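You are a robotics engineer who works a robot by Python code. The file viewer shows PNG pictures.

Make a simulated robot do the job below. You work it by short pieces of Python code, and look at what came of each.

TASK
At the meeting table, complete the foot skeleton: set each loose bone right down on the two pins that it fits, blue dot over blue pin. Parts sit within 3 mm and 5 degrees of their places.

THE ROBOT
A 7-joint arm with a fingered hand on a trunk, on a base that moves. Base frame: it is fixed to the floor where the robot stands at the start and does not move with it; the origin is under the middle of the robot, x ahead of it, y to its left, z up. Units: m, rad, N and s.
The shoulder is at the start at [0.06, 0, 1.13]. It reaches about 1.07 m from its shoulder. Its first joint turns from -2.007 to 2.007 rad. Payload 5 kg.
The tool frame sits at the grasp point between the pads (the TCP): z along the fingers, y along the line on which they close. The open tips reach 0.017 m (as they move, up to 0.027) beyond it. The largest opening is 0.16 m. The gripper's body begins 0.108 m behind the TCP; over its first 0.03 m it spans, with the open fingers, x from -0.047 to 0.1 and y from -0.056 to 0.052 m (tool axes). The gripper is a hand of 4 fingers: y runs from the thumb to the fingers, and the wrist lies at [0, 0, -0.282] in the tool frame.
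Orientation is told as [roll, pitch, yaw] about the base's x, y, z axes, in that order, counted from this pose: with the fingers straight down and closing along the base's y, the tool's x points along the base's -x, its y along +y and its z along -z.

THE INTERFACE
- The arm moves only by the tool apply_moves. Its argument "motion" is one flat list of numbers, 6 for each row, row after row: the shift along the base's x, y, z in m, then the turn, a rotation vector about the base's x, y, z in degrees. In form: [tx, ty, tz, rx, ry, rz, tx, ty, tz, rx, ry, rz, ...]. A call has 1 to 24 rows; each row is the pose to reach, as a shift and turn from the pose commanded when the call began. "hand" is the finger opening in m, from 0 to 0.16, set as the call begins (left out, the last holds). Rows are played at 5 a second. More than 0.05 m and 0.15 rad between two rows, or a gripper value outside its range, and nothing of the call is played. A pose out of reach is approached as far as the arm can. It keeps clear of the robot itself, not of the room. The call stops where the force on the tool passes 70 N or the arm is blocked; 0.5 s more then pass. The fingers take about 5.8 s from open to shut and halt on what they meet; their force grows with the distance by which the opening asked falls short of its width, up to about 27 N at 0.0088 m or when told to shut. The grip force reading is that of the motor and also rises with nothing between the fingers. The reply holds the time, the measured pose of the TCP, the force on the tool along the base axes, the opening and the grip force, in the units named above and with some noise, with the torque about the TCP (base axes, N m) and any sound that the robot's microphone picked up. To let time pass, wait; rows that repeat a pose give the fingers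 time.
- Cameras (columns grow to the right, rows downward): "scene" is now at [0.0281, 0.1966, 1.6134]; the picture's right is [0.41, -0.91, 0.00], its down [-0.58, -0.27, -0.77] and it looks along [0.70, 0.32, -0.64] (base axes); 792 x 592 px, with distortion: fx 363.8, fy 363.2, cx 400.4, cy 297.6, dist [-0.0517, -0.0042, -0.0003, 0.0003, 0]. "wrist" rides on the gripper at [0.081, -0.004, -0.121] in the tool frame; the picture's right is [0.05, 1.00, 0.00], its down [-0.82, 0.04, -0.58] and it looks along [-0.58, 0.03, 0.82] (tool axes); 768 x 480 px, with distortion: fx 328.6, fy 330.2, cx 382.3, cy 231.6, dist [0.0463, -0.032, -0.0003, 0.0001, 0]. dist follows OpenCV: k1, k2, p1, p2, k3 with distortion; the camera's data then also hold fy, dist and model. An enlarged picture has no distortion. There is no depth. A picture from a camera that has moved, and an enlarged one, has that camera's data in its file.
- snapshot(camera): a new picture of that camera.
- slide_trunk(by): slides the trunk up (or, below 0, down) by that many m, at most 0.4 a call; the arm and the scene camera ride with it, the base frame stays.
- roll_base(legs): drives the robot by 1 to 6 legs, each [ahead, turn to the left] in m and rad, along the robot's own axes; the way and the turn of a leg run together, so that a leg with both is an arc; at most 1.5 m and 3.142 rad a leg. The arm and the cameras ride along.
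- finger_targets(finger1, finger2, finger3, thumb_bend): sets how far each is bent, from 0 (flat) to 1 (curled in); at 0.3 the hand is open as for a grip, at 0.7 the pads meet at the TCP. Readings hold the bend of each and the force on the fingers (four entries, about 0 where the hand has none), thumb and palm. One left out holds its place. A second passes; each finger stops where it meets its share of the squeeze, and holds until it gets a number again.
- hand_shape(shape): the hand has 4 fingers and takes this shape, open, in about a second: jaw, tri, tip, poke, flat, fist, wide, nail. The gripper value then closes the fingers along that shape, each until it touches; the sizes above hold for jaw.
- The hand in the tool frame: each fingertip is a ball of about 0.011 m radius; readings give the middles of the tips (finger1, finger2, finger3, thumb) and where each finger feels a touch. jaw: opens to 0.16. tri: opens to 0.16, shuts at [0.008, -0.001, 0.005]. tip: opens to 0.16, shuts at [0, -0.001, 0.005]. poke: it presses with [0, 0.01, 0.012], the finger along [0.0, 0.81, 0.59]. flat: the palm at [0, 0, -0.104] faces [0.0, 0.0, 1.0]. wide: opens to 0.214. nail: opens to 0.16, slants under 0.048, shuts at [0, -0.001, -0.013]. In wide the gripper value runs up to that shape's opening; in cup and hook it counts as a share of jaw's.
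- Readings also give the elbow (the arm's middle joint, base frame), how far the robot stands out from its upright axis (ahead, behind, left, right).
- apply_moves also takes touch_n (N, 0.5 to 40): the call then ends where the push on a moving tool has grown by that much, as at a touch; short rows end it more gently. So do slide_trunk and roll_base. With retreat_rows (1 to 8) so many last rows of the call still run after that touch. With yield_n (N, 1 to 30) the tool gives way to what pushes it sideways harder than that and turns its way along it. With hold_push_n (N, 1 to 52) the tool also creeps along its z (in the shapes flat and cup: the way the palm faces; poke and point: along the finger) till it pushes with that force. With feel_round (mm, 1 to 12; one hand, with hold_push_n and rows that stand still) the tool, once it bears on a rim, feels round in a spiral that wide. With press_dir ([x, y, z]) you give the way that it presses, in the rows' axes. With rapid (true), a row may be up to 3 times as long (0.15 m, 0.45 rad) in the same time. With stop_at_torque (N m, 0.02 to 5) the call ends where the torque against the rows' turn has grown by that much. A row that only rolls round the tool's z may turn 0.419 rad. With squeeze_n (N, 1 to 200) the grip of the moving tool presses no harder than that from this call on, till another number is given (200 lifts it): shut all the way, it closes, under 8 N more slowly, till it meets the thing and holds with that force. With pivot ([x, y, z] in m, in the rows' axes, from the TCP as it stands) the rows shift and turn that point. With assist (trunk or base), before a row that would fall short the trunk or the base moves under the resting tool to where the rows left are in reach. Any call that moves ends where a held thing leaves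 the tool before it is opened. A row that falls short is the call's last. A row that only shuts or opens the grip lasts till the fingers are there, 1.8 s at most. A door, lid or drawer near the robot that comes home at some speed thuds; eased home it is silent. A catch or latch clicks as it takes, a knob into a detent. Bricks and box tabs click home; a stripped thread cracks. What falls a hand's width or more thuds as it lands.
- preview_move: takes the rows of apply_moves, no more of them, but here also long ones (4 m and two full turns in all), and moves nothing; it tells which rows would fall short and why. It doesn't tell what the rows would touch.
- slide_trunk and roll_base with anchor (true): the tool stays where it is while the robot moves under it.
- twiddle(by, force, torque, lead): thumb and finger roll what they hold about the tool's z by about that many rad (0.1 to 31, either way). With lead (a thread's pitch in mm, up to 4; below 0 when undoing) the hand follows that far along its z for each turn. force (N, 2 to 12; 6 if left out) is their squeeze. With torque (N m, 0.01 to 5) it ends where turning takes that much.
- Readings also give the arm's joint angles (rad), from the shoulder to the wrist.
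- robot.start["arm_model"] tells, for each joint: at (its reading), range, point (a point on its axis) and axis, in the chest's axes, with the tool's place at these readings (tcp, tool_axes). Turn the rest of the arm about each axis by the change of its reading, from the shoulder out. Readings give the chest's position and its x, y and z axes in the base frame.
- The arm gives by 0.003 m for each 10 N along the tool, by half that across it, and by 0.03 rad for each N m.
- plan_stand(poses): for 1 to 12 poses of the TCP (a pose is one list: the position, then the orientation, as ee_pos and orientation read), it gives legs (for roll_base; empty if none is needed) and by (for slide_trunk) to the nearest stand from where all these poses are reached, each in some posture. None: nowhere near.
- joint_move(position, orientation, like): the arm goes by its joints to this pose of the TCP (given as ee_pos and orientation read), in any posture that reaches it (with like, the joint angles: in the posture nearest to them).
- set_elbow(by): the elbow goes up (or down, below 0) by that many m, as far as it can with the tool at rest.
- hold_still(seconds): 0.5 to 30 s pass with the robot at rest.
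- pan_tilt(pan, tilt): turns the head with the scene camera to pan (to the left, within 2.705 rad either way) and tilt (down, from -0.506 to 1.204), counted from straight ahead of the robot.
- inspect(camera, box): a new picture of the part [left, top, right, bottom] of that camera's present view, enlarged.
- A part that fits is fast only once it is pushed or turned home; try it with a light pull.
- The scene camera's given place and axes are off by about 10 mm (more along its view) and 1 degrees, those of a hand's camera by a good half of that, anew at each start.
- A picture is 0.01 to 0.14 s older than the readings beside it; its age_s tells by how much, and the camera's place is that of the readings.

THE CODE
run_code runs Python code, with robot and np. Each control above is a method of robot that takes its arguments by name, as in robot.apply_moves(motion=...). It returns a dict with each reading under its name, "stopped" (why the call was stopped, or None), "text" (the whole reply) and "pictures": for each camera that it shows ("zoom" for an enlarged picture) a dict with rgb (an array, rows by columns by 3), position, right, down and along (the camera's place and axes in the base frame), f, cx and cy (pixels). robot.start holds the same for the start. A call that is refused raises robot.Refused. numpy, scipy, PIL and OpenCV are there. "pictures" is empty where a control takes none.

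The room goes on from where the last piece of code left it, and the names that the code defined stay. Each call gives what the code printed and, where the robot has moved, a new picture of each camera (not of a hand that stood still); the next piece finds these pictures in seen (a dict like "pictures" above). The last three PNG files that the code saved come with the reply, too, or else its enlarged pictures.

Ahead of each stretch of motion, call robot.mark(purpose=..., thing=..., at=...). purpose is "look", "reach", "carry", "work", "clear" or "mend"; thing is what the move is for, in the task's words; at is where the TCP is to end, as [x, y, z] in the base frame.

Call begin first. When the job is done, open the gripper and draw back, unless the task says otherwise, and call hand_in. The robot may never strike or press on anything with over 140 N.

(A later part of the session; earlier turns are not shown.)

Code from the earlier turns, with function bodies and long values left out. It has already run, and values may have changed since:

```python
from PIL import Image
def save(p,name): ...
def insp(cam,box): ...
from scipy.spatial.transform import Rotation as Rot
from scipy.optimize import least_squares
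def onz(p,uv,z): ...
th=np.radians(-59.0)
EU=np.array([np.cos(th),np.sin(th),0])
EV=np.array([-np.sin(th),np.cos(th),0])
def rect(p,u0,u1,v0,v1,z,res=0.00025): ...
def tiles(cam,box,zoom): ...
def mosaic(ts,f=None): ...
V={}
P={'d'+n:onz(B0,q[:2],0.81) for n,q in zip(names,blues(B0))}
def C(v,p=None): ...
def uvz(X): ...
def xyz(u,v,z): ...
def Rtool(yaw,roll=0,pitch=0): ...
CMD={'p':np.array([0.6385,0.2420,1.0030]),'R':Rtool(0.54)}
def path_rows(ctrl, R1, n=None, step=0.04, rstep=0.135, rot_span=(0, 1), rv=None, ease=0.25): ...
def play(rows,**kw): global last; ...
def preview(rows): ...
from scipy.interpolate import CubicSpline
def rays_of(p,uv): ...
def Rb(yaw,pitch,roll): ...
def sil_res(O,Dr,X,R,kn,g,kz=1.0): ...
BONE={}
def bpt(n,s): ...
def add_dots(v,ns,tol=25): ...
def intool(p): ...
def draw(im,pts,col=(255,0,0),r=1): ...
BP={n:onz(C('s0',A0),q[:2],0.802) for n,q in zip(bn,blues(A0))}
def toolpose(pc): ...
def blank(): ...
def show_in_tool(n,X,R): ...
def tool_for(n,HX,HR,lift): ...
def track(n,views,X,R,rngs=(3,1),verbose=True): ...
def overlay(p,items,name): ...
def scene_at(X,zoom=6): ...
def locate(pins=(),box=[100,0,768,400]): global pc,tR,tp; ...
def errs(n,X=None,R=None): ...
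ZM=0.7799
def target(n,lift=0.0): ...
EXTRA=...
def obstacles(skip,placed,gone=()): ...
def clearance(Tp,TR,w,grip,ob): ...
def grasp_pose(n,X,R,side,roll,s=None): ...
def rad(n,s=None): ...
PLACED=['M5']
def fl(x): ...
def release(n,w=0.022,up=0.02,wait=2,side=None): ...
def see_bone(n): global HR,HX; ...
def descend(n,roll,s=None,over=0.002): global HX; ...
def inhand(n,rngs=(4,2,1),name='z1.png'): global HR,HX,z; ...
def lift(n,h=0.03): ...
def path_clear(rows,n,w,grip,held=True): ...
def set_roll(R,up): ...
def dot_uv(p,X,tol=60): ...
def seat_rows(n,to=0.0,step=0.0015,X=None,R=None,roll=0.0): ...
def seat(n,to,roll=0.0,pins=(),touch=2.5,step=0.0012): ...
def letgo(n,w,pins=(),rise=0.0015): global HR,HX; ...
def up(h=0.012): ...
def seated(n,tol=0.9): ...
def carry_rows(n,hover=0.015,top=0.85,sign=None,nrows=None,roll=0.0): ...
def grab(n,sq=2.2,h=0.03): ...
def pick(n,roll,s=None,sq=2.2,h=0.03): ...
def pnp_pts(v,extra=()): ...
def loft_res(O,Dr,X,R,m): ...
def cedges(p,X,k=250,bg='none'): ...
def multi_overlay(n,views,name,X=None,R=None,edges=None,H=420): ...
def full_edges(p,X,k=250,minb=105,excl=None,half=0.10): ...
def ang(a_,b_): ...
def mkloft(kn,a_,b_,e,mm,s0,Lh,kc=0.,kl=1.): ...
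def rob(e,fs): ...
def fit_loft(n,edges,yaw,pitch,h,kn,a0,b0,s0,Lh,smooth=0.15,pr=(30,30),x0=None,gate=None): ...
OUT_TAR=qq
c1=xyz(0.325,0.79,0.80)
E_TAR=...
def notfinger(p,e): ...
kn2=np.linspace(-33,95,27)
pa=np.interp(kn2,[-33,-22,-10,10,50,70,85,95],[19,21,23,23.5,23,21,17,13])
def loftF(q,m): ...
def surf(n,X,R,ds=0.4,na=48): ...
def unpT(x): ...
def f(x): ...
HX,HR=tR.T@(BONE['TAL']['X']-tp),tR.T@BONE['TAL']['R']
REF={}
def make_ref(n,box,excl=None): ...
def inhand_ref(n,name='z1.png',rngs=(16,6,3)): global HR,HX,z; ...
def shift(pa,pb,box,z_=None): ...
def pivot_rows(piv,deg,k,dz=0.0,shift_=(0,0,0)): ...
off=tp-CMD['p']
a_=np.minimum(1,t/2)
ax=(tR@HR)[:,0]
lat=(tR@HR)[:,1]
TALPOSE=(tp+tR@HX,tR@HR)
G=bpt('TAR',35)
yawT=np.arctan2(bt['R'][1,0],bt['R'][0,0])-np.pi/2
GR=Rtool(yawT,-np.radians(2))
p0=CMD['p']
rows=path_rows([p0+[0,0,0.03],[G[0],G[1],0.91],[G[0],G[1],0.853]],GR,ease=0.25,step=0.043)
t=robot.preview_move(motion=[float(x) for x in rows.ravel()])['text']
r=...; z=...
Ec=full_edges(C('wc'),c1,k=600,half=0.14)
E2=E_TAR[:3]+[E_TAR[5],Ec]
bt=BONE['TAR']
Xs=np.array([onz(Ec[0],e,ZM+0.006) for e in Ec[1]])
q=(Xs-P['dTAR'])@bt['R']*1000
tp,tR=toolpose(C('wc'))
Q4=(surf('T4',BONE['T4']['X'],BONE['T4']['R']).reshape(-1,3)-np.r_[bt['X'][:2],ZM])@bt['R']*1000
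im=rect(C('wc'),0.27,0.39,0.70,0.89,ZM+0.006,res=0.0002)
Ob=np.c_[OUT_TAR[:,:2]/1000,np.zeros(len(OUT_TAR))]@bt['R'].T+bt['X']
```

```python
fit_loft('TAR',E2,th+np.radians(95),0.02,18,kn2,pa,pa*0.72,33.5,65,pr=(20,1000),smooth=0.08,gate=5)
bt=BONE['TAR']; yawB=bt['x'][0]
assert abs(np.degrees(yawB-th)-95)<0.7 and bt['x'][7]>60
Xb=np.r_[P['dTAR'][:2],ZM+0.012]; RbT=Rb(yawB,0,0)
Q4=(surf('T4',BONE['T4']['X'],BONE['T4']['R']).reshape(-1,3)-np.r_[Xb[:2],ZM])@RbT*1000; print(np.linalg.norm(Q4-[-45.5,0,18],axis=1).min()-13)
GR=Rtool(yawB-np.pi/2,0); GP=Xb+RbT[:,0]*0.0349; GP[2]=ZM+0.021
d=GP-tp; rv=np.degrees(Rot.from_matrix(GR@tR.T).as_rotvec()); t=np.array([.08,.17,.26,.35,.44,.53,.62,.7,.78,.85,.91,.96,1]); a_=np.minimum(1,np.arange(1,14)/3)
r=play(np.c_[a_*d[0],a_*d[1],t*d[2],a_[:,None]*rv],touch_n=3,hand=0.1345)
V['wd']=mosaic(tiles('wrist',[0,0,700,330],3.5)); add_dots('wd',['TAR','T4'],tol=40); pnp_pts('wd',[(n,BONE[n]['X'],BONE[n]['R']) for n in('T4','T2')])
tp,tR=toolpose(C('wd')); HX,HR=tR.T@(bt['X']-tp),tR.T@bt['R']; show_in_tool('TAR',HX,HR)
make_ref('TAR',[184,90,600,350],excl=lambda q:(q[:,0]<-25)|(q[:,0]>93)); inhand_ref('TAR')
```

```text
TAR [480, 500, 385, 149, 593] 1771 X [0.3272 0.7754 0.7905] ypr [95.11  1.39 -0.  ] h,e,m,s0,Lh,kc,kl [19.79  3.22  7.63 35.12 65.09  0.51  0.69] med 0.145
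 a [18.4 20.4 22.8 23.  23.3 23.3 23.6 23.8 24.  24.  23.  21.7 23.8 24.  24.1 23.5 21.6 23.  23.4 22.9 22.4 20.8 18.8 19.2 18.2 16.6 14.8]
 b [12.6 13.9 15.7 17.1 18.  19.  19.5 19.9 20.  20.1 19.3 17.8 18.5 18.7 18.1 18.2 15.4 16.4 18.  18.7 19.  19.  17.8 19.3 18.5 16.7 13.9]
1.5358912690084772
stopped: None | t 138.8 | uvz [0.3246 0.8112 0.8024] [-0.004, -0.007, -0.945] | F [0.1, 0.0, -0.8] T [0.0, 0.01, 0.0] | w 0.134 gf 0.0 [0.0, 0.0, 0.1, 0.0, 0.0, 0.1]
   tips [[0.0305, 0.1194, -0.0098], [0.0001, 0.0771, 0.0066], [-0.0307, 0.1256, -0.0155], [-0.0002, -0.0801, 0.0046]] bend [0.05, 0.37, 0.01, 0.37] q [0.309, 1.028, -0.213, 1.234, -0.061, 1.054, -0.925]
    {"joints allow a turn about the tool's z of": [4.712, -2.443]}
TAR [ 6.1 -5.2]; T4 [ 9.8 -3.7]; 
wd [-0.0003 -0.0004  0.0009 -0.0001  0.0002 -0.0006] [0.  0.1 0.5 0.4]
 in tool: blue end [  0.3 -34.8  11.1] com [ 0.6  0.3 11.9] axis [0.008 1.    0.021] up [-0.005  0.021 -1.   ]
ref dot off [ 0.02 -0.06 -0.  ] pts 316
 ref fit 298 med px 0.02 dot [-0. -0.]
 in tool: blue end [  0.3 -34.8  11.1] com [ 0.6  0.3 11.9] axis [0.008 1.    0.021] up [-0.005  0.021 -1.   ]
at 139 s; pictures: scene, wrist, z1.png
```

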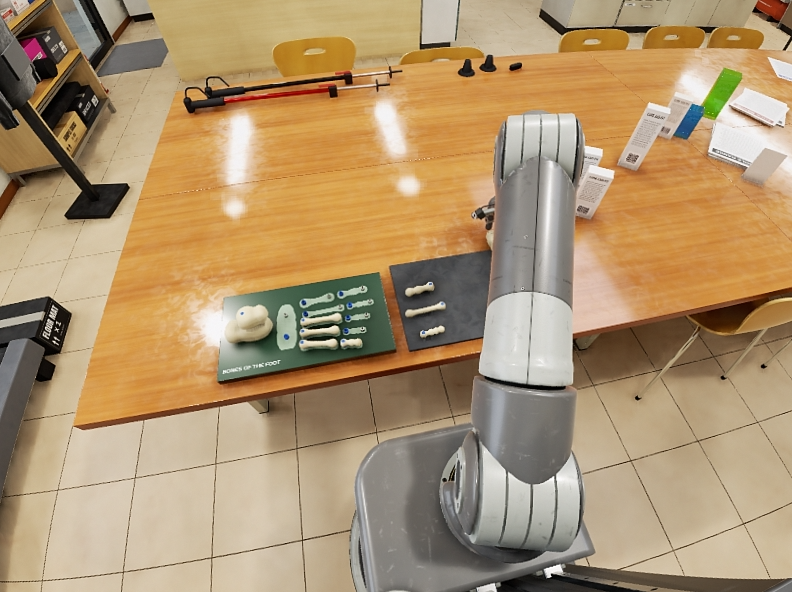

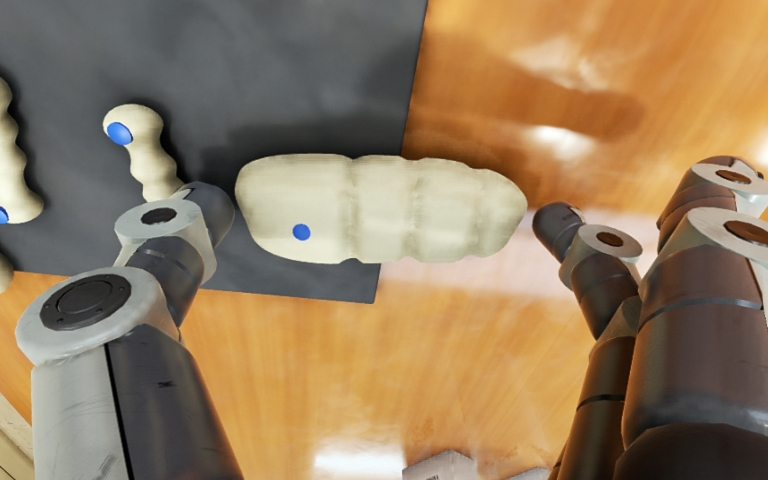

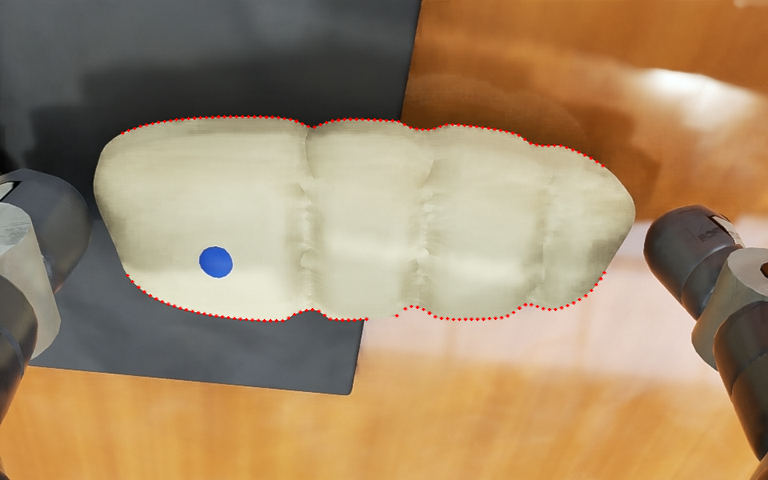

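```python
make_ref('TAR',[184,90,600,350])
HXn,HRn=tR.T@(Xb-tp),tR.T@RbT
REF['TAR']['q']=(REF['TAR']['q']@HR.T+HX-HXn)@HRn; REF['TAR']['dot']=HRn.T@(HX+HR@REF['TAR']['dot']-HXn)
TARM=(HRn.T@(HX-HXn),HRn.T@HR); HX,HR=HXn,HRn; BONE['TAR']['hb']=0.012
r=play([[0,0,-0.001,0,0,0]]+[[0,0,-0.0015,0,0,0]]*5,hand=0.0,squeeze_n=6); inhand_ref('TAR')
```

```text
ref dot off [ 0.02 -0.05 -0.  ] pts 391
stopped: None | t 140.5 | uvz [0.3233 0.8113 0.8001] [-0.004, -0.007, -0.945] | F [-0.3, -0.5, 0.5] T [0.0, 0.01, -0.03] | w 0.1201 gf 5.5 [0.1, 5.3, 0.0, 0.1, 5.8, 0.0]
   tips [[0.0299, 0.1095, -0.0016], [-0.0005, 0.0692, 0.0067], [-0.0301, 0.1061, -0.001], [0.0001, -0.0745, 0.0053]] bend [0.14, 0.41, 0.17, 0.39] q [0.309, 1.03, -0.211, 1.234, -0.059, 1.052, -0.923]
    {'mean force': [-0.06, 0.09, 0.18], 'touch': [None, [0.0018, 0.0602, 0.0075], None, [0.0013, -0.065, 0.0069]], "joints allow a turn about the tool's z of": [4.712, -2.443]}
 ref fit 380 med px 0.09 dot [-0.02 -0.07]
 in tool: blue end [  0.4 -35.1   8.1] com [ 0.2 -0.   8. ] axis [-0.007  1.    -0.003] up [-0.004 -0.003 -1.   ]
at 140 s; pictures: scene, wrist, z1.png
```

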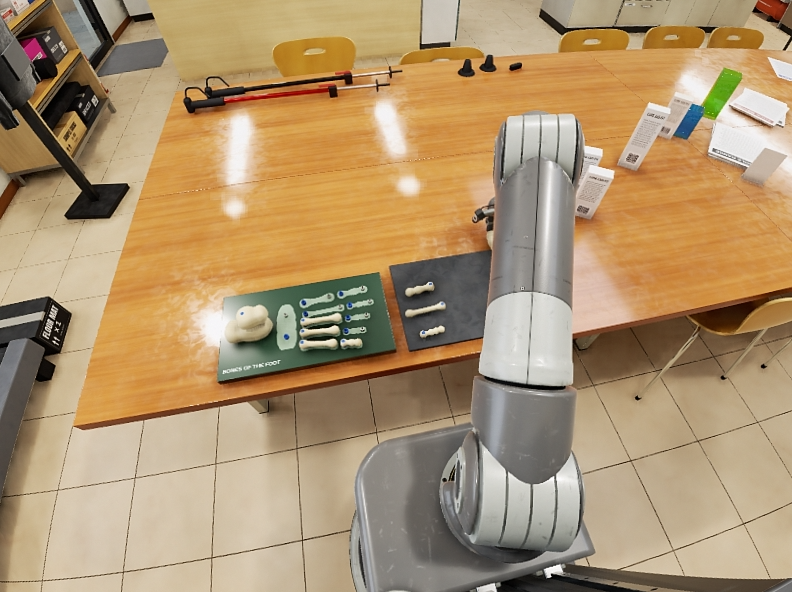

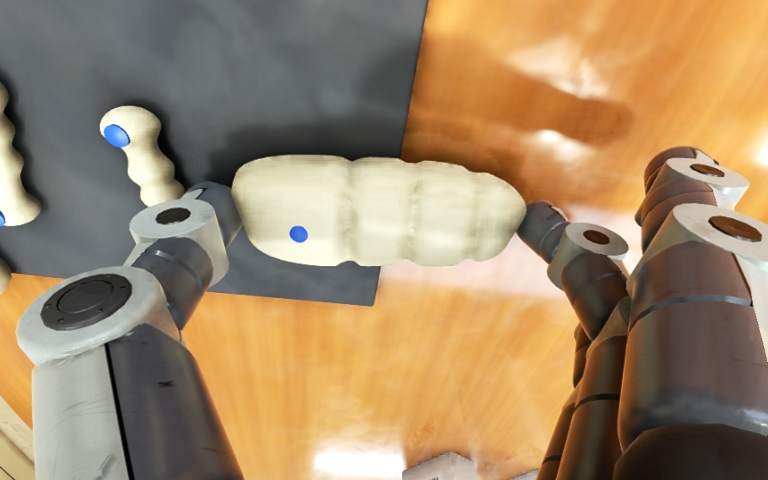

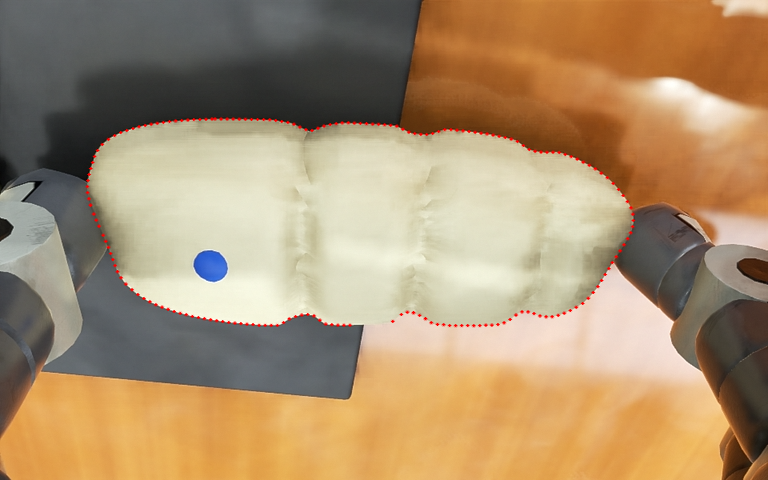

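```python
Tp,TR=tool_for('TAR',HX,HR,0); robot.mark(purpose='carry',thing='loose bone (midfoot bones)',at=fl(Tp))
rows=np.zeros((6,6)); rows[:,2]=np.array([0.15,0.35,0.55,0.75,0.9,1])*0.018; r=play(rows); inhand_ref('TAR')
```

```text
stopped: None | t 142.2 | uvz [0.324  0.8101 0.8174] [-0.004, -0.007, -0.945] | F [0.3, 0.5, -1.5] T [0.0, 0.01, -0.04] | w 0.128 gf 6.1 [0.0, 5.0, 0.0, 0.0, 5.2, 0.1]
   tips [[0.0295, 0.096, 0.0039], [-0.0005, 0.0692, 0.0067], [-0.0305, 0.0939, 0.0053], [-0.0005, -0.076, 0.0035]] bend [0.26, 0.41, 0.27, 0.36] q [0.305, 0.998, -0.215, 1.243, -0.072, 1.079, -0.93]
    {'touch': [None, [0.0017, 0.0608, 0.0085], None, [0.0016, -0.0648, 0.0072]], "joints allow a turn about the tool's z of": [4.712, -2.443]}
 ref fit 372 med px 0.09 dot [ 0.01 -0.02]
 in tool: blue end [  0.5 -35.1   7.1] com [0.3 0.1 7.5] axis [-0.006  1.     0.01 ] up [-0.001  0.01  -1.   ]
at 142 s; pictures: scene, wrist, z1.png
```

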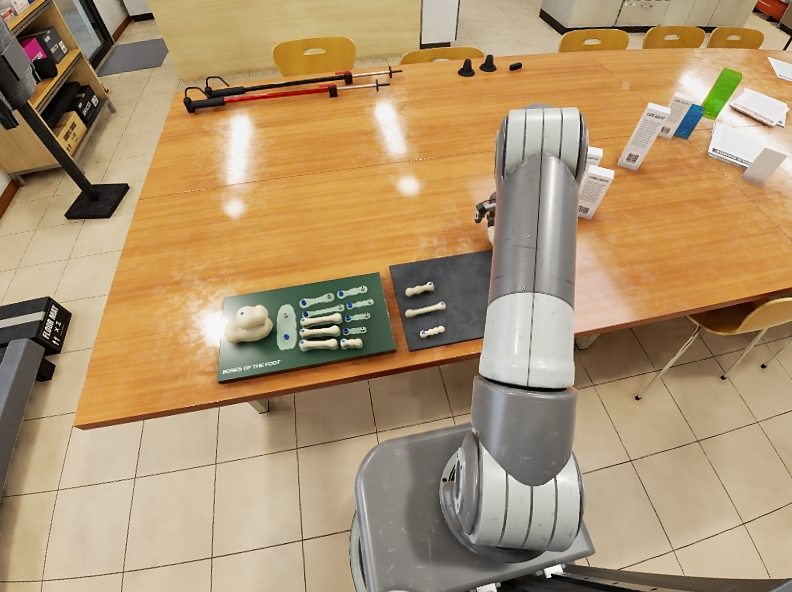

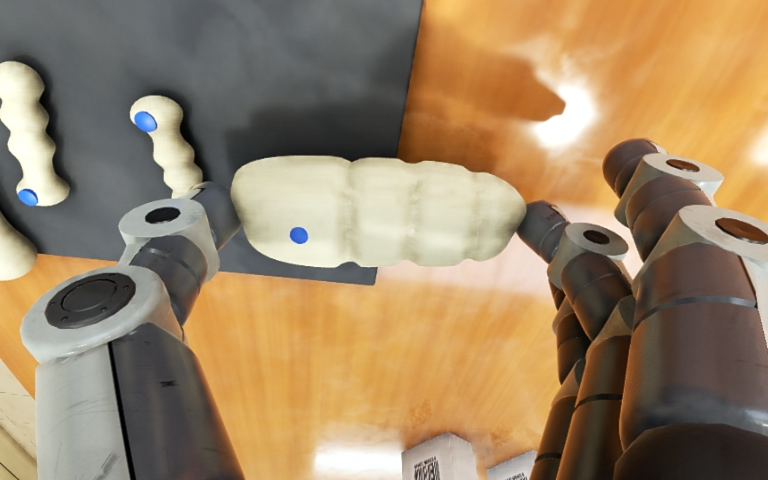

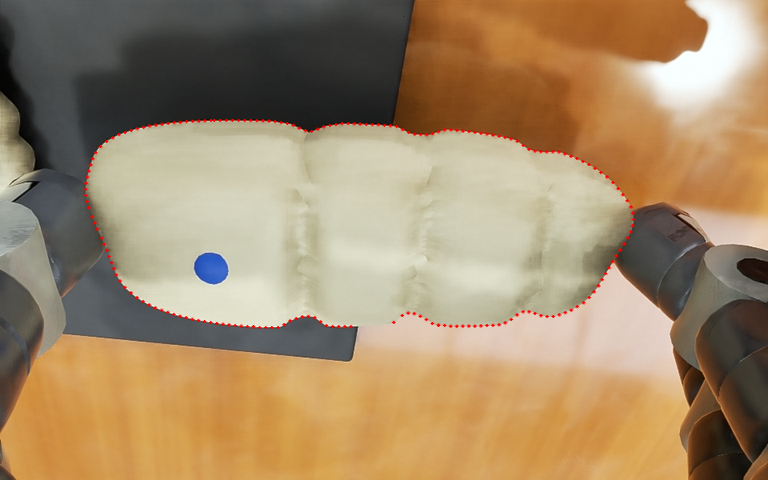

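```python
OFF=np.array([0.0003,0.0003,-0.0026])
rows=carry_rows('TAR',hover=0.022,top=0.87); Tp,TR=tool_for('TAR',HX,HR,0.022)
print(np.linalg.norm(np.diff(rows[:,:3],axis=0),axis=1).max(),[tuple(uvz(CMD['p']+q[:3]).round(3)[[0,2]].tolist()) for q in rows[-8:]])
t=robot.preview_move(motion=[float(x) for x in rows.ravel()])['text']; print(t)
if t.startswith('every'):
    r=play(rows,squeeze_n=5); inhand_ref('TAR',rngs=(25,10,4,3)); locate(['M2','M1'],box=[100,100,768,480]); errs('TAR')
    sp=scene_at(tp); X,R=tp+tR@HX,tR@HR; overlay(sp,[('TAR',X+R@TARM[0],R@TARM[1])],'z3.png')
```

```text
0.03881738202664305 [(-0.166, 0.87), (-0.2, 0.868), (-0.229, 0.866), (-0.252, 0.862), (-0.27, 0.857), (-0.282, 0.851), (-0.286, 0.845), (-0.287, 0.842)]
every row is in reach
fingertips at the last pose, as now bent (base frame): [[0.492, 0.665, 0.837], [0.485, 0.625, 0.833], [0.522, 0.613, 0.836], [0.361, 0.55, 0.835]]
stopped: None | t 147.5 | uvz [-0.2869  0.6684  0.8389] [0.008, -0.001, -1.025] | F [-0.2, -0.2, -1.8] T [0.02, -0.01, -0.01] | w 0.128 gf 4.4 [0.1, 4.4, 0.1, 0.0, 4.5, 0.1]
   tips [[0.0296, 0.0992, 0.0023], [-0.0005, 0.0692, 0.0067], [-0.0295, 0.0997, 0.0019], [-0.0005, -0.076, 0.0035]] bend [0.23, 0.41, 0.23, 0.36] q [-0.78, 0.74, -0.237, 1.703, 0.017, 0.838, 0.201]
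    {'touch': [None, [0.0019, 0.061, 0.0078], None, [0.002, -0.0651, 0.007]], "joints allow a turn about the tool's z of": [4.014, -3.84]}
 ref fit 319 med px 0.14 dot [-0.06  0.02]
 in tool: blue end [  0.5 -35.1   7.1] com [0.3 0.  7.4] axis [-0.006  1.     0.009] up [-0.004  0.009 -1.   ]
 pnp: edges 322 pins [] med 0.115 dx [-0.22  1.31  1.21] dr [ 0.0023 -0.0003  0.0007]
 tool [-0.2878  0.6683  0.8387] [ 0.0066  0.0008 -1.0251] true-cmd [-0.5  1.2 -3.4] [-0.0001  0.0037  0.0019]
 hole err mm: blue [-0.31  1.16 21.26] silver [-0.31  1.28 21.12] rot deg [0.2 0.1 0.1]
at 147 s; pictures: scene, wrist, z1.png, z3.png
```

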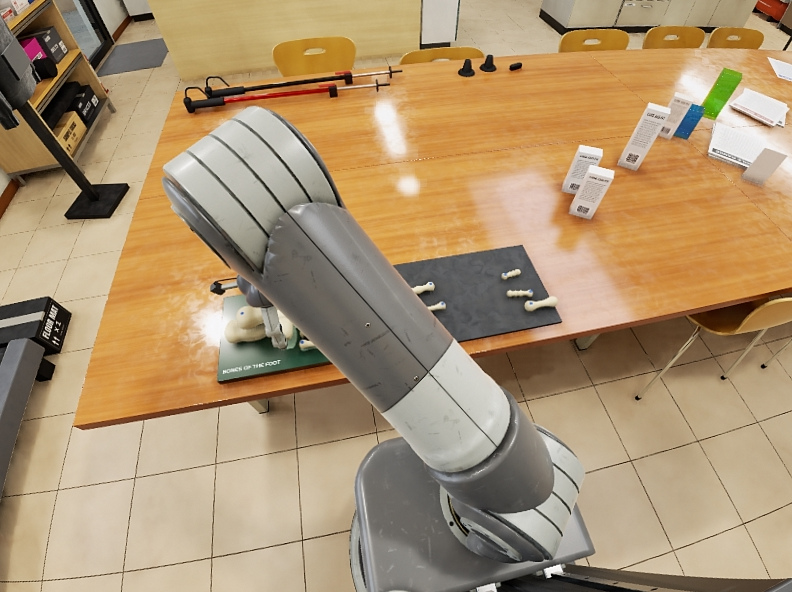

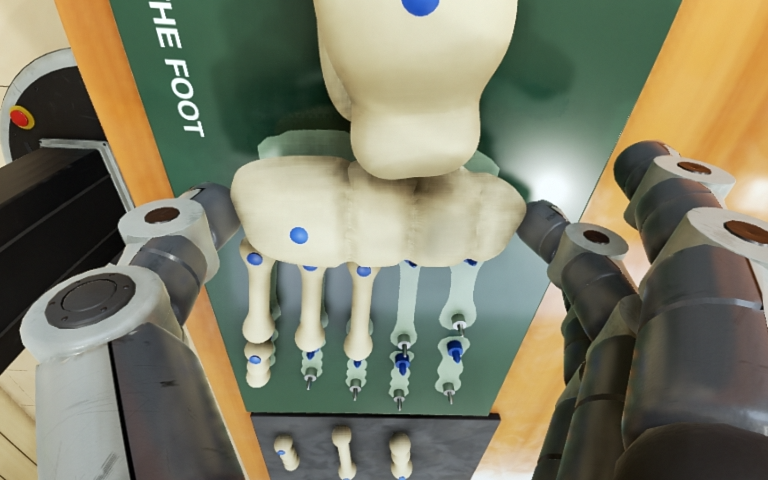

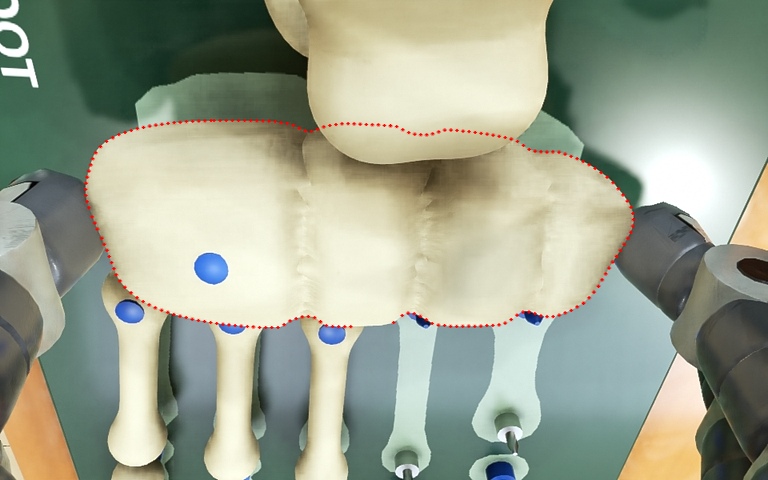

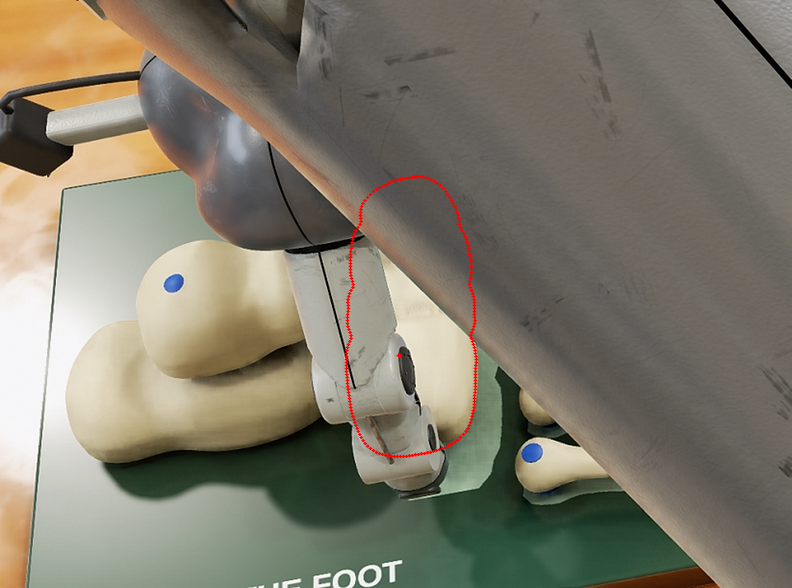

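```python
off=tp-CMD['p']; r=play(seat_rows('TAR',-0.002,step=0.0014),touch_n=3.5)
inhand_ref('TAR',rngs=(20,6,3)); locate(['M2','M1','T1'],box=[100,100,768,480]); errs('TAR')
if r['stopped']: CMD['p'][2]=tp[2]-off[2]
```

```text
stopped: None | t 151.1 | uvz [-0.2862  0.669   0.8176] [0.015, -0.003, -1.027] | F [0.1, -1.6, 1.2] T [-0.07, 0.09, 0.02] | w 0.1281 gf 5.5 [0.1, 4.7, 0.0, 0.0, 5.3, 0.0]
   tips [[0.0296, 0.0992, 0.0023], [-0.0005, 0.0692, 0.0067], [-0.0295, 0.0997, 0.0019], [-0.0005, -0.076, 0.0035]] bend [0.23, 0.41, 0.23, 0.36] q [-0.775, 0.777, -0.23, 1.707, 0.038, 0.785, 0.213]
    {'touch': [None, [0.0021, 0.0615, 0.0077], None, [0.0023, -0.0645, 0.0058]], "joints allow a turn about the tool's z of": [3.84, -3.84]}
 ref fit 286 med px 0.17 dot [-0.1 -0. ]
 in tool: blue end [  0.4 -35.1   6.6] com [0.2 0.  7. ] axis [-0.006  1.     0.012] up [ 0.002  0.012 -1.   ]
 pnp: edges 305 pins ['M2', 'M1', 'T1'] med 0.129 dx [-0.07  0.1   0.39] dr [0.0023 0.0002 0.    ]
 tool [-0.2864  0.6687  0.8171] [ 0.0149  0.0007 -1.0255] true-cmd [-0.2  1.  -1.8] [0.0066 0.0007 0.0034]
 hole err mm: blue [ 0.2  -0.37 -0.06] silver [ 0.2  -0.23  0.11] rot deg [-0.1 -0.2  0.1]
at 151 s; pictures: scene, wrist, z1.png
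```

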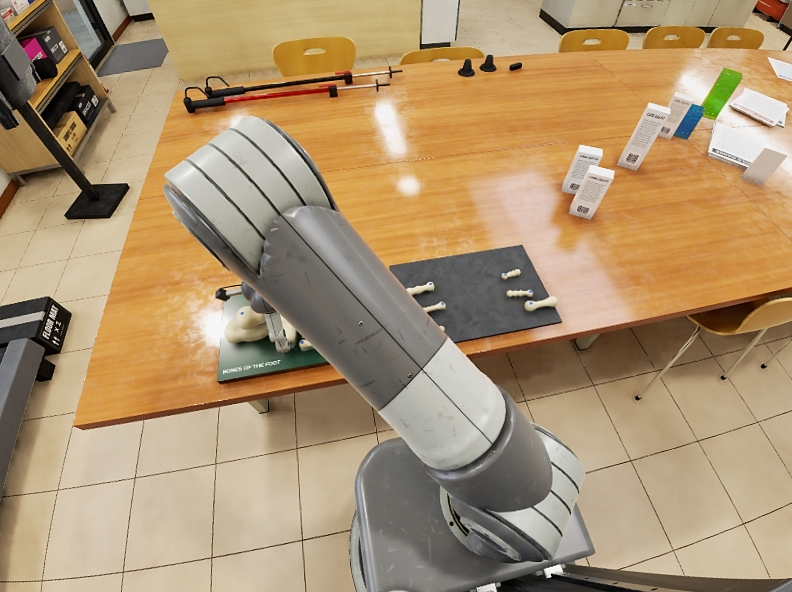

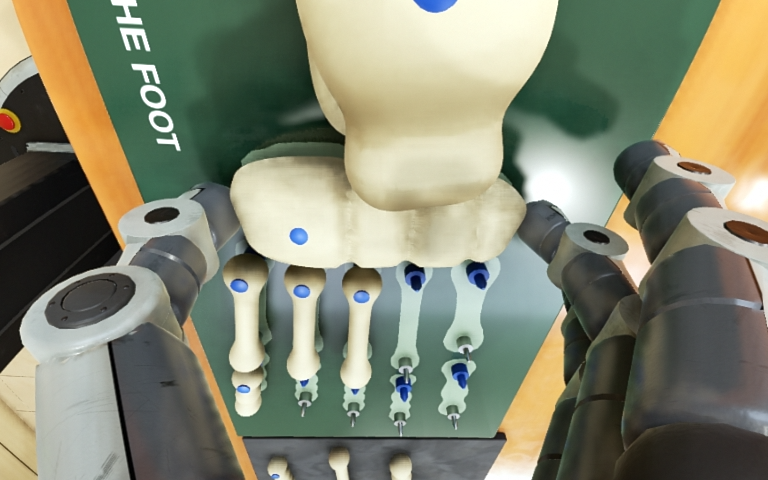

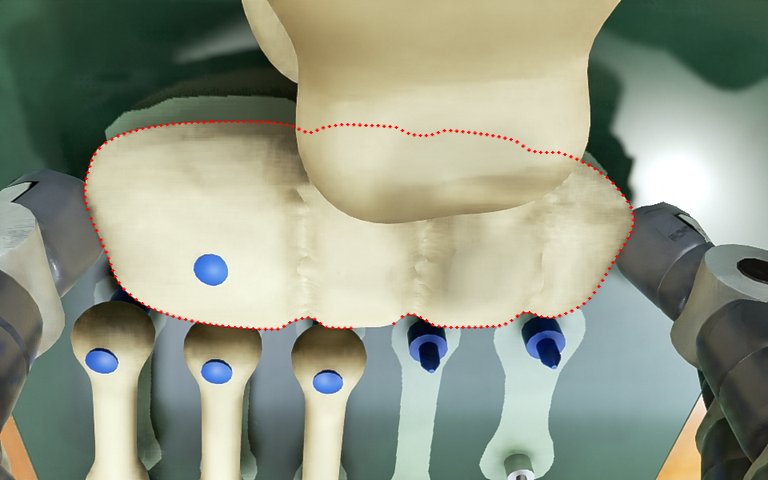

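```python
TARPOSE=(tp+tR@HX,tR@HR); PLACED.append('TAR')
release('TAR',w=0.155,up=0.05,wait=2)
CMD['p'][2]-=0.003
# first metatarsal: refit from clean outlines
EM=[full_edges(C(v),xyz(0.345,0.598,0.79),minb=110,k=300) for v in('s0','s2','w0','w1','wc')]
def refit_rev(n,edges,yaw,r,L):
    O=np.vstack([rays_of(p,e)[0] for p,e in edges if len(e)]); Dr=np.vstack([rays_of(p,e)[1] for p,e in edges if len(e)]); e=r-1.5
    kn=np.linspace(-e-1,L+e+2,int((L+2*e)/3.5)); g0=np.maximum(r*r*(1-(np.minimum(abs(kn),abs(kn-L))/e)**2),np.where((kn>0)&(kn<L),(0.62*r)**2,-1e3))
    def unp(x): R=Rb(*x[:3]); return P['d'+n]-R[:,2]*x[3]/1000,R
    x=np.r_[yaw,0.001,0.001,r,g0]
    for gate in(3,0.8,0.4):
        k=abs(sil_res(O,Dr,*unp(x),kn,x[4:]))<gate
        s=least_squares(lambda x:np.r_[sil_res(O[k],Dr[k],*unp(x),kn,x[4:]),np.diff(x[4:],3)*0.003,x[2]*5],x,loss='soft_l1',f_scale=0.15,x_scale=np.r_[.01,.01,.02,.3,np.ones(len(kn))*5],max_nfev=40); x=s.x
    X,R=unp(x); cs=CubicSpline(kn,x[4:],bc_type='natural'); ss=np.arange(kn[0]-3,kn[-1]+3,.05); ins=ss[cs(ss)>0]; rho=np.sqrt(cs(ins)); com=(ins*rho**2).sum()/(rho**2).sum()
    BONE[n]=dict(X=X,R=R,kn=kn,g=x[4:],h=x[3],ends=(ins[0],ins[-1]),com=com,ang=x[:3],hb=(X+R[:,0]*com/1000)[2]-ZM)
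    i1=np.argmax(rho*(ins<8)); i2=np.argmax(rho*(ins>L-8))
    print(n,[len(e) for p,e in edges],k.sum(),uvz(X),np.degrees(x[:3]-[th,0,0]).round(2),'h %.1f ends %.1f %.1f com %.1f hb %.1f'%(x[3],ins[0],ins[-1],com,BONE[n]['hb']*1000),'r1 %.1f@%.1f r2 %.1f@%.1f'%(rho[i1],ins[i1],rho[i2],ins[i2]),np.median(abs(s.fun)).round(3))
refit_rev('M1',EM,th+np.radians(3),14,66); EXTRA['M1']=surf('M1',BONE['M1']['X'],BONE['M1']['R'],1.5,24).reshape(-1,3)
obst0=obstacles
def obstacles(skip,placed,gone=()):
    ob=obst0(skip,placed); ob['TALp']=surf('TAL',*TALPOSE,ds=2,na=24).reshape(-1,3); ob['TARp']=surf('TAR',TARPOSE[0]+TARPOSE[1]@TARM[0],TARPOSE[1]@TARM[1],ds=3,na=24).reshape(-1,3); return ob
def stop_height(n,s,roll,extra,placed,side='B',margin=2.2):
    ob=obstacles(n,placed); w=2*rad(n,s)-4.2; out={}
    for h in np.arange(0,20,0.5):
        Tp,TR=grasp_pose(n,*target(n,h/1000),side,roll,s); Q=Rot.from_rotvec(-TR[:,0]*np.radians(extra)).as_matrix(); b0=target(n,h/1000)[0]-[0,0,BONE[n]['hb']-0.002]
        for k,(c,nm) in clearance(b0+Q@(Tp-b0),Q@TR,w,True,ob).items():
            if k not in out and c>=margin: out[k]=(float(h),nm)
        if len(out)==3: break
    return out
print('check M3',stop_height('M3',40.5,3,3,['M5','M4','T5','TAL','TAR']))
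for s in(34,39,44,49,54):
    print('M2',s,clearance(*grasp_pose('M2',BONE['M2']['X'],BONE['M2']['R'],'A',3.5,s),19,False,obstacles('M2',PLACED)),stop_height('M2',s,3,3,PLACED))
for s in(26,30,34,38,42):
    print('M1',s,round(rad('M1',s),1),clearance(*grasp_pose('M1',BONE['M1']['X'],BONE['M1']['R'],'B',3.5,s),25,False,obstacles('M1',PLACED)),stop_height('M1',s,3.5,3,PLACED+['M2']))
blank()
```

```text
stopped: None | t 153.3 | uvz [-0.2842  0.6681  0.8666] [0.019, 0.001, -1.025] | F [0.1, -0.7, -0.4] T [0.04, -0.02, -0.01] | w 0.1537 gf 0.0 [0.1, 0.0, 0.0, 0.0, 0.0, 0.1]
   tips [[0.0301, 0.1249, -0.015], [0.0, 0.0881, 0.0057], [-0.0298, 0.1237, -0.0151], [-0.0003, -0.0907, 0.0043]] bend [0.01, 0.31, 0.02, 0.32] q [-0.792, 0.686, -0.25, 1.716, -0.014, 0.878, 0.204]
    {"joints allow a turn about the tool's z of": [4.014, -3.84]}
M1 [420, 419, 181, 211, 158] 1264 [0.3277 0.599  0.7898] [ 1.25 -0.07  0.57] h 14.1 ends -11.5 79.3 com 32.9 hb 9.9 r1 14.4@0.5 r2 13.8@66.3 0.061
check M3 {'thumb': (0.0, 'bM2'), 'spare': (0.0, 'M5'), 'finger': (7.0, 'M4')}
M2 34 {'finger': (5.3, 'T1'), 'thumb': (2.4, 'T3'), 'spare': (28.1, 'T1')} {'thumb': (0.0, 'sM1'), 'finger': (7.0, 'M3'), 'spare': (7.0, 'M5')}
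M2 39 {'finger': (3.9, 'T1'), 'thumb': (2.0, 'T3'), 'spare': (27.7, 'T1')} {'thumb': (0.0, 'sM1'), 'spare': (4.0, 'M5'), 'finger': (7.0, 'M3')}
M2 44 {'finger': (3.5, 'T1'), 'thumb': (2.7, 'T3'), 'spare': (27.8, 'T1')} {'thumb': (0.0, 'sM1'), 'spare': (6.5, 'T5'), 'finger': (7.0, 'M3')}
M2 49 {'finger': (4.0, 'T1'), 'thumb': (2.4, 'T3'), 'spare': (28.5, 'T1')} {'thumb': (0.0, 'sM1'), 'finger': (6.5, 'M3'), 'spare': (8.0, 'T5')}
M2 54 {'finger': (5.2, 'T1'), 'thumb': (2.5, 'T3'), 'spare': (29.6, 'T1')} {'thumb': (4.5, 'sM1'), 'finger': (6.5, 'M3'), 'spare': (8.5, 'T5')}
M1 26 8.3 {'finger': (43.5, 'T2'), 'thumb': (-10.8, 'T2'), 'spare': (99, '')} {'thumb': (0.0, 'M2'), 'finger': (5.0, 'M2'), 'spare': (7.5, 'M4')}
M1 30 8.2 {'finger': (44.1, 'T2'), 'thumb': (-7.8, 'T2'), 'spare': (99, '')} {'thumb': (0.0, 'M2'), 'finger': (5.0, 'M2'), 'spare': (8.5, 'M4')}
M1 34 8.2 {'finger': (45.0, 'T2'), 'thumb': (-4.4, 'T2'), 'spare': (99, '')} {'thumb': (0.0, 'M2'), 'finger': (5.0, 'M2'), 'spare': (9.0, 'M4')}
M1 38 8.2 {'finger': (46.0, 'T2'), 'thumb': (-0.8, 'T2'), 'spare': (99, '')} {'thumb': (0.0, 'M2'), 'finger': (4.5, 'M2'), 'spare': (8.5, 'M4')}
M1 42 8.4 {'finger': (47.3, 'T2'), 'thumb': (3.0, 'T2'), 'spare': (99, '')} {'thumb': (0.0, 'M2'), 'finger': (4.5, 'M2'), 'spare': (7.5, 'M4')}
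at 153 s; pictures: scene, wrist, n.png
```

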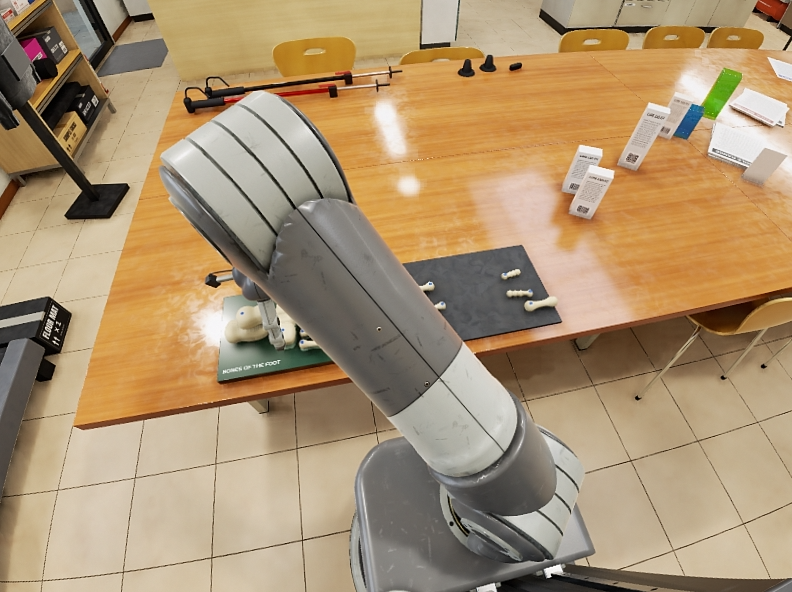

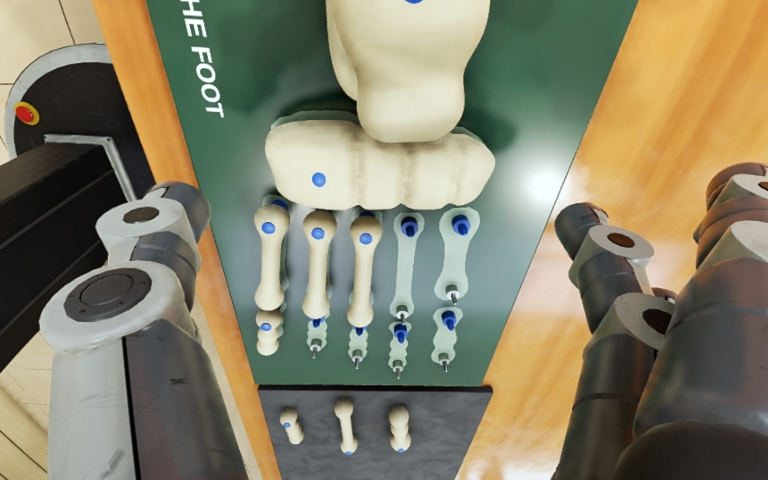

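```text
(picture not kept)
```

```python
GP,GR=grasp_pose('M2',BONE['M2']['X'],BONE['M2']['R'],'A',3,41.5)
robot.mark(purpose='reach',thing='loose bone (second metatarsal)',at=fl(GP))
r=robot.hand_shape(shape='nail')
p0=CMD['p']; rows=path_rows([p0+0.1*EU+[0,0,0.012],[GP[0],GP[1],0.865],GP+[0,0,0.02]],GR,n=24,ease=0.25,rot_span=(0.1,0.85))
r=play(rows,hand=0.02,squeeze_n=200); see_bone('M2')
```

```text
stopped: None | t 159.2 | uvz [0.0667 0.646  0.7977] [0.049, -0.002, -0.96] | F [-0.1, 0.6, -0.4] T [-0.02, -0.03, 0.03] | w 0.0192 gf 0.0 [0.0, 0.0, 0.0, 0.0, 0.1, 0.0]
   tips [[0.0307, 0.1238, -0.0148], [-0.0004, 0.0202, -0.011], [-0.0296, 0.1248, -0.0147], [-0.0001, -0.0227, -0.0139]] bend [0.02, 0.7, 0.02, 0.55] q [-0.08, 0.606, -0.166, 2.145, 0.178, 0.415, -0.494]
    {"joints allow a turn about the tool's z of": [4.538, -3.491]}
 in tool: blue end [-41.5  -2.1  10.5] com [ 2.2 -2.  10.3] axis [ 1.     0.    -0.004] up [-0.004  0.052 -0.999]
 fit M2 pts 392 / 398 dots 1 med 0.027 dot res [-0.   -0.08  0.  ]
 in tool: blue end [-41.8  -1.9  10.5] com [ 2.  -1.8 10.2] axis [ 1.     0.002 -0.007] up [-0.007  0.052 -0.999]
at 159 s; pictures: scene, wrist, z1.png
```

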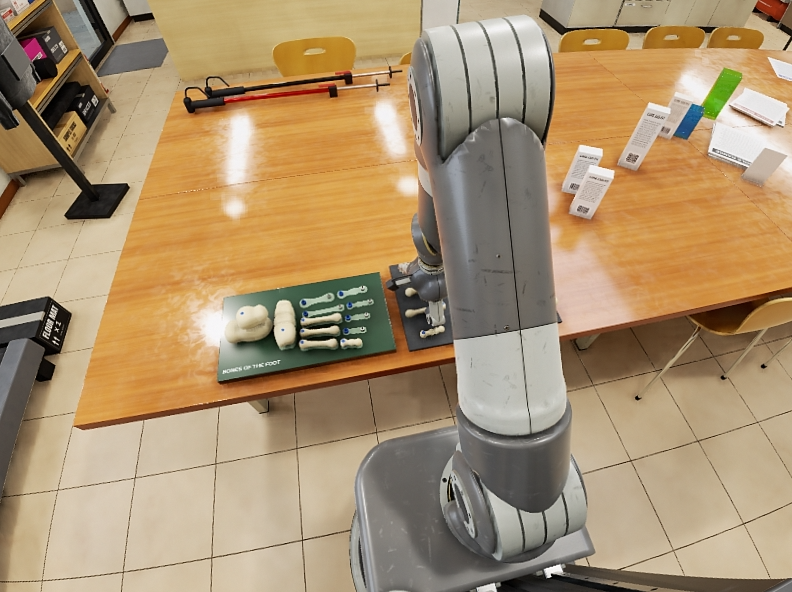

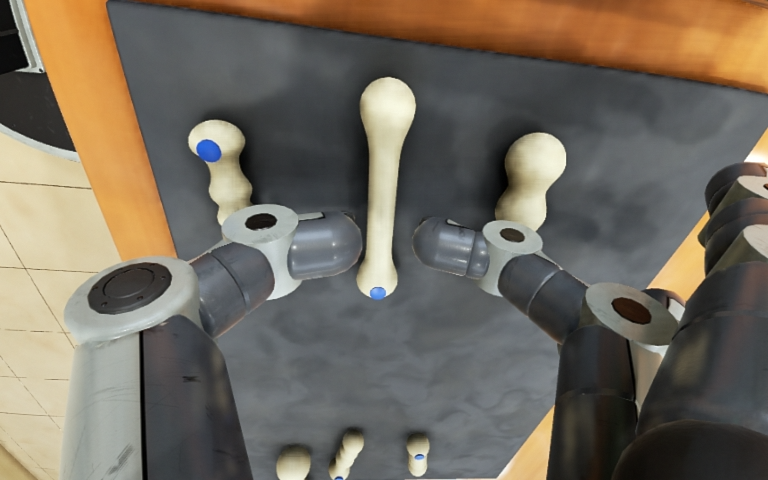

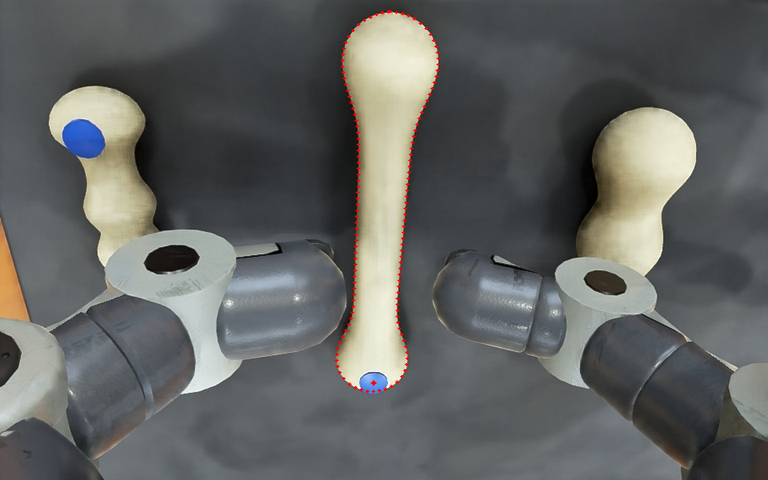

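```python
def inhand(n,rngs=(4,2,1),name='z1.png'):
    global HX,HR,z
    z=insp('wrist',[144,55,624,355] if n[0]=='M' else [192,95,576,335]); HX,HR=track(n,[intool(z)],HX,HR,rngs=rngs); show_in_tool(n,HX,HR)
    if name: overlay(intool(z),[(n,HX,HR)],name)
def pick(n,roll,s=None,sq=2.2,h=0.03):
    r=descend(n,roll,s,over=0.002); s=BONE[n]['com'] if s is None else s
    zin=-0.0032-BONE[n]['hb']+0.019*np.sin(np.radians(abs(roll))); dz=(HX+HR[:,0]*s/1000)[2]-zin; print('depth short by mm',round(dz*1000,2))
    if dz>0.0011: return False
    return grab(n,sq,h)
ok=pick('M2',3,41.5)
OFF=np.array([0.001,0.0014,0.0])
if ok: rows=carry_rows('M2',top=0.872,hover=0.017,roll=3.5,sign=-1); print(np.abs(np.diff(rows[:,5])).max()); preview(rows); path_clear(rows,'M2',8,True)
```

```text
!! stopped; planned end [0.067  0.6461 0.776 ]
stopped: stopped in row 9: the force on the tool changed by as much as was asked; the commanded pose now lies on the row's line, as far along as the tool got | t 161.6 | uvz [0.067  0.6464 0.7799] [0.049, -0.002, -0.96] | F [-0.1, -0.5, 1.8] T [0.01, -0.02, -0.02] | w 0.0192 gf 0.0 [0.1, 0.1, 0.1, 0.0, 1.6, 0.1]
   tips [[0.0307, 0.1238, -0.0148], [-0.0004, 0.0202, -0.011], [-0.0296, 0.1248, -0.0147], [-0.0001, -0.0228, -0.014]] bend [0.02, 0.7, 0.02, 0.56] q [-0.059, 0.651, -0.143, 2.138, 0.201, 0.368, -0.494]
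    {'touch': [None, None, None, [-0.0008, -0.0233, -0.003]], "joints allow a turn about the tool's z of": [4.538, -3.491], 'stopped in row 9': "the force on the tool changed by as much as was asked; the commanded pose now lies on the row's line, as far along as the tool got"}
 fit M2 pts 390 / 406 dots 1 med 0.030 dot res [-0.  -0.1  0. ]
 in tool: blue end [-41.3  -0.2  -9.3] com [ 2.5 -0.2 -9.6] axis [ 1.     0.001 -0.006] up [-0.006  0.05  -0.999]
depth short by mm 0.07
stopped: None | t 163.3 | uvz [0.0668 0.6473 0.7789] [0.049, -0.002, -0.96] | F [-0.6, -1.5, -0.7] T [0.0, 0.02, 0.0] | w 0.0089 gf 2.2 [0.0, 1.7, 0.0, 0.0, 1.7, 0.1]
   tips [[0.0294, 0.1146, -0.0065], [0.0003, 0.0144, -0.0122], [-0.0307, 0.115, -0.0069], [-0.0007, -0.0184, -0.0148]] bend [0.1, 0.73, 0.1, 0.58] q [-0.058, 0.653, -0.143, 2.136, 0.201, 0.368, -0.494]
    {'mean force': [-0.14, -0.14, 0.8], 'touch': [None, [0.0005, 0.0061, -0.0079], None, [0.0001, -0.0079, -0.0091]], "joints allow a turn about the tool's z of": [4.538, -3.491]}
 fit M2 pts 353 / 401 dots 1 med 0.031 dot res [-0.   -0.07  0.  ]
 in tool: blue end [-41.3  -0.6  -9.2] com [ 2.5 -0.5 -9.5] axis [ 1.     0.001 -0.006] up [-0.006  0.054 -0.999]
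stopped: None | t 164.6 | uvz [0.0679 0.6464 0.8069] [0.051, -0.002, -0.959] | F [0.6, -0.4, -0.6] T [0.01, -0.04, 0.01] | w 0.0087 gf 3.0 [0.0, 1.5, 0.0, 0.0, 1.5, 0.0]
   tips [[0.03, 0.1138, -0.007], [0.0001, 0.0141, -0.0113], [-0.0307, 0.115, -0.0069], [-0.0007, -0.0184, -0.0148]] bend [0.11, 0.73, 0.1, 0.58] q [-0.086, 0.579, -0.175, 2.15, 0.161, 0.438, -0.49]
    {'touch': [None, [-0.0001, 0.0058, -0.0075], None, [0.0005, -0.008, -0.0088]], "joints allow a turn about the tool's z of": [4.538, -3.491]}
 fit M2 pts 353 / 405 dots 1 med 0.036 dot res [-0.   -0.07 -0.  ]
 in tool: blue end [-41.3  -0.4  -9.3] com [ 2.5 -0.4 -9.2] axis [1.    0.001 0.004] up [ 0.004  0.076 -0.997]
8.238700038924577
every row is in reach
fingertips at the last pose, as now bent (base frame): [[0.412, 0.435, 0.836], [0.479, 0.515, 0.827], [0.379, 0.485, 0.836], [0.506, 0.532, 0.825]]
path clearance [29.8, 33.7, 40.5, 49.6, 60.8, 69.0, 75.5, 78.1, 78.1, 73.6, 67.5, 65.1, 67.7, 65.9, 62.4, 62.1, 58.1, 50.3, 42.1, 31.9, 23.0, 16.6, 12.9, 11.7]
at 165 s; pictures: scene, wrist, z1.png
```

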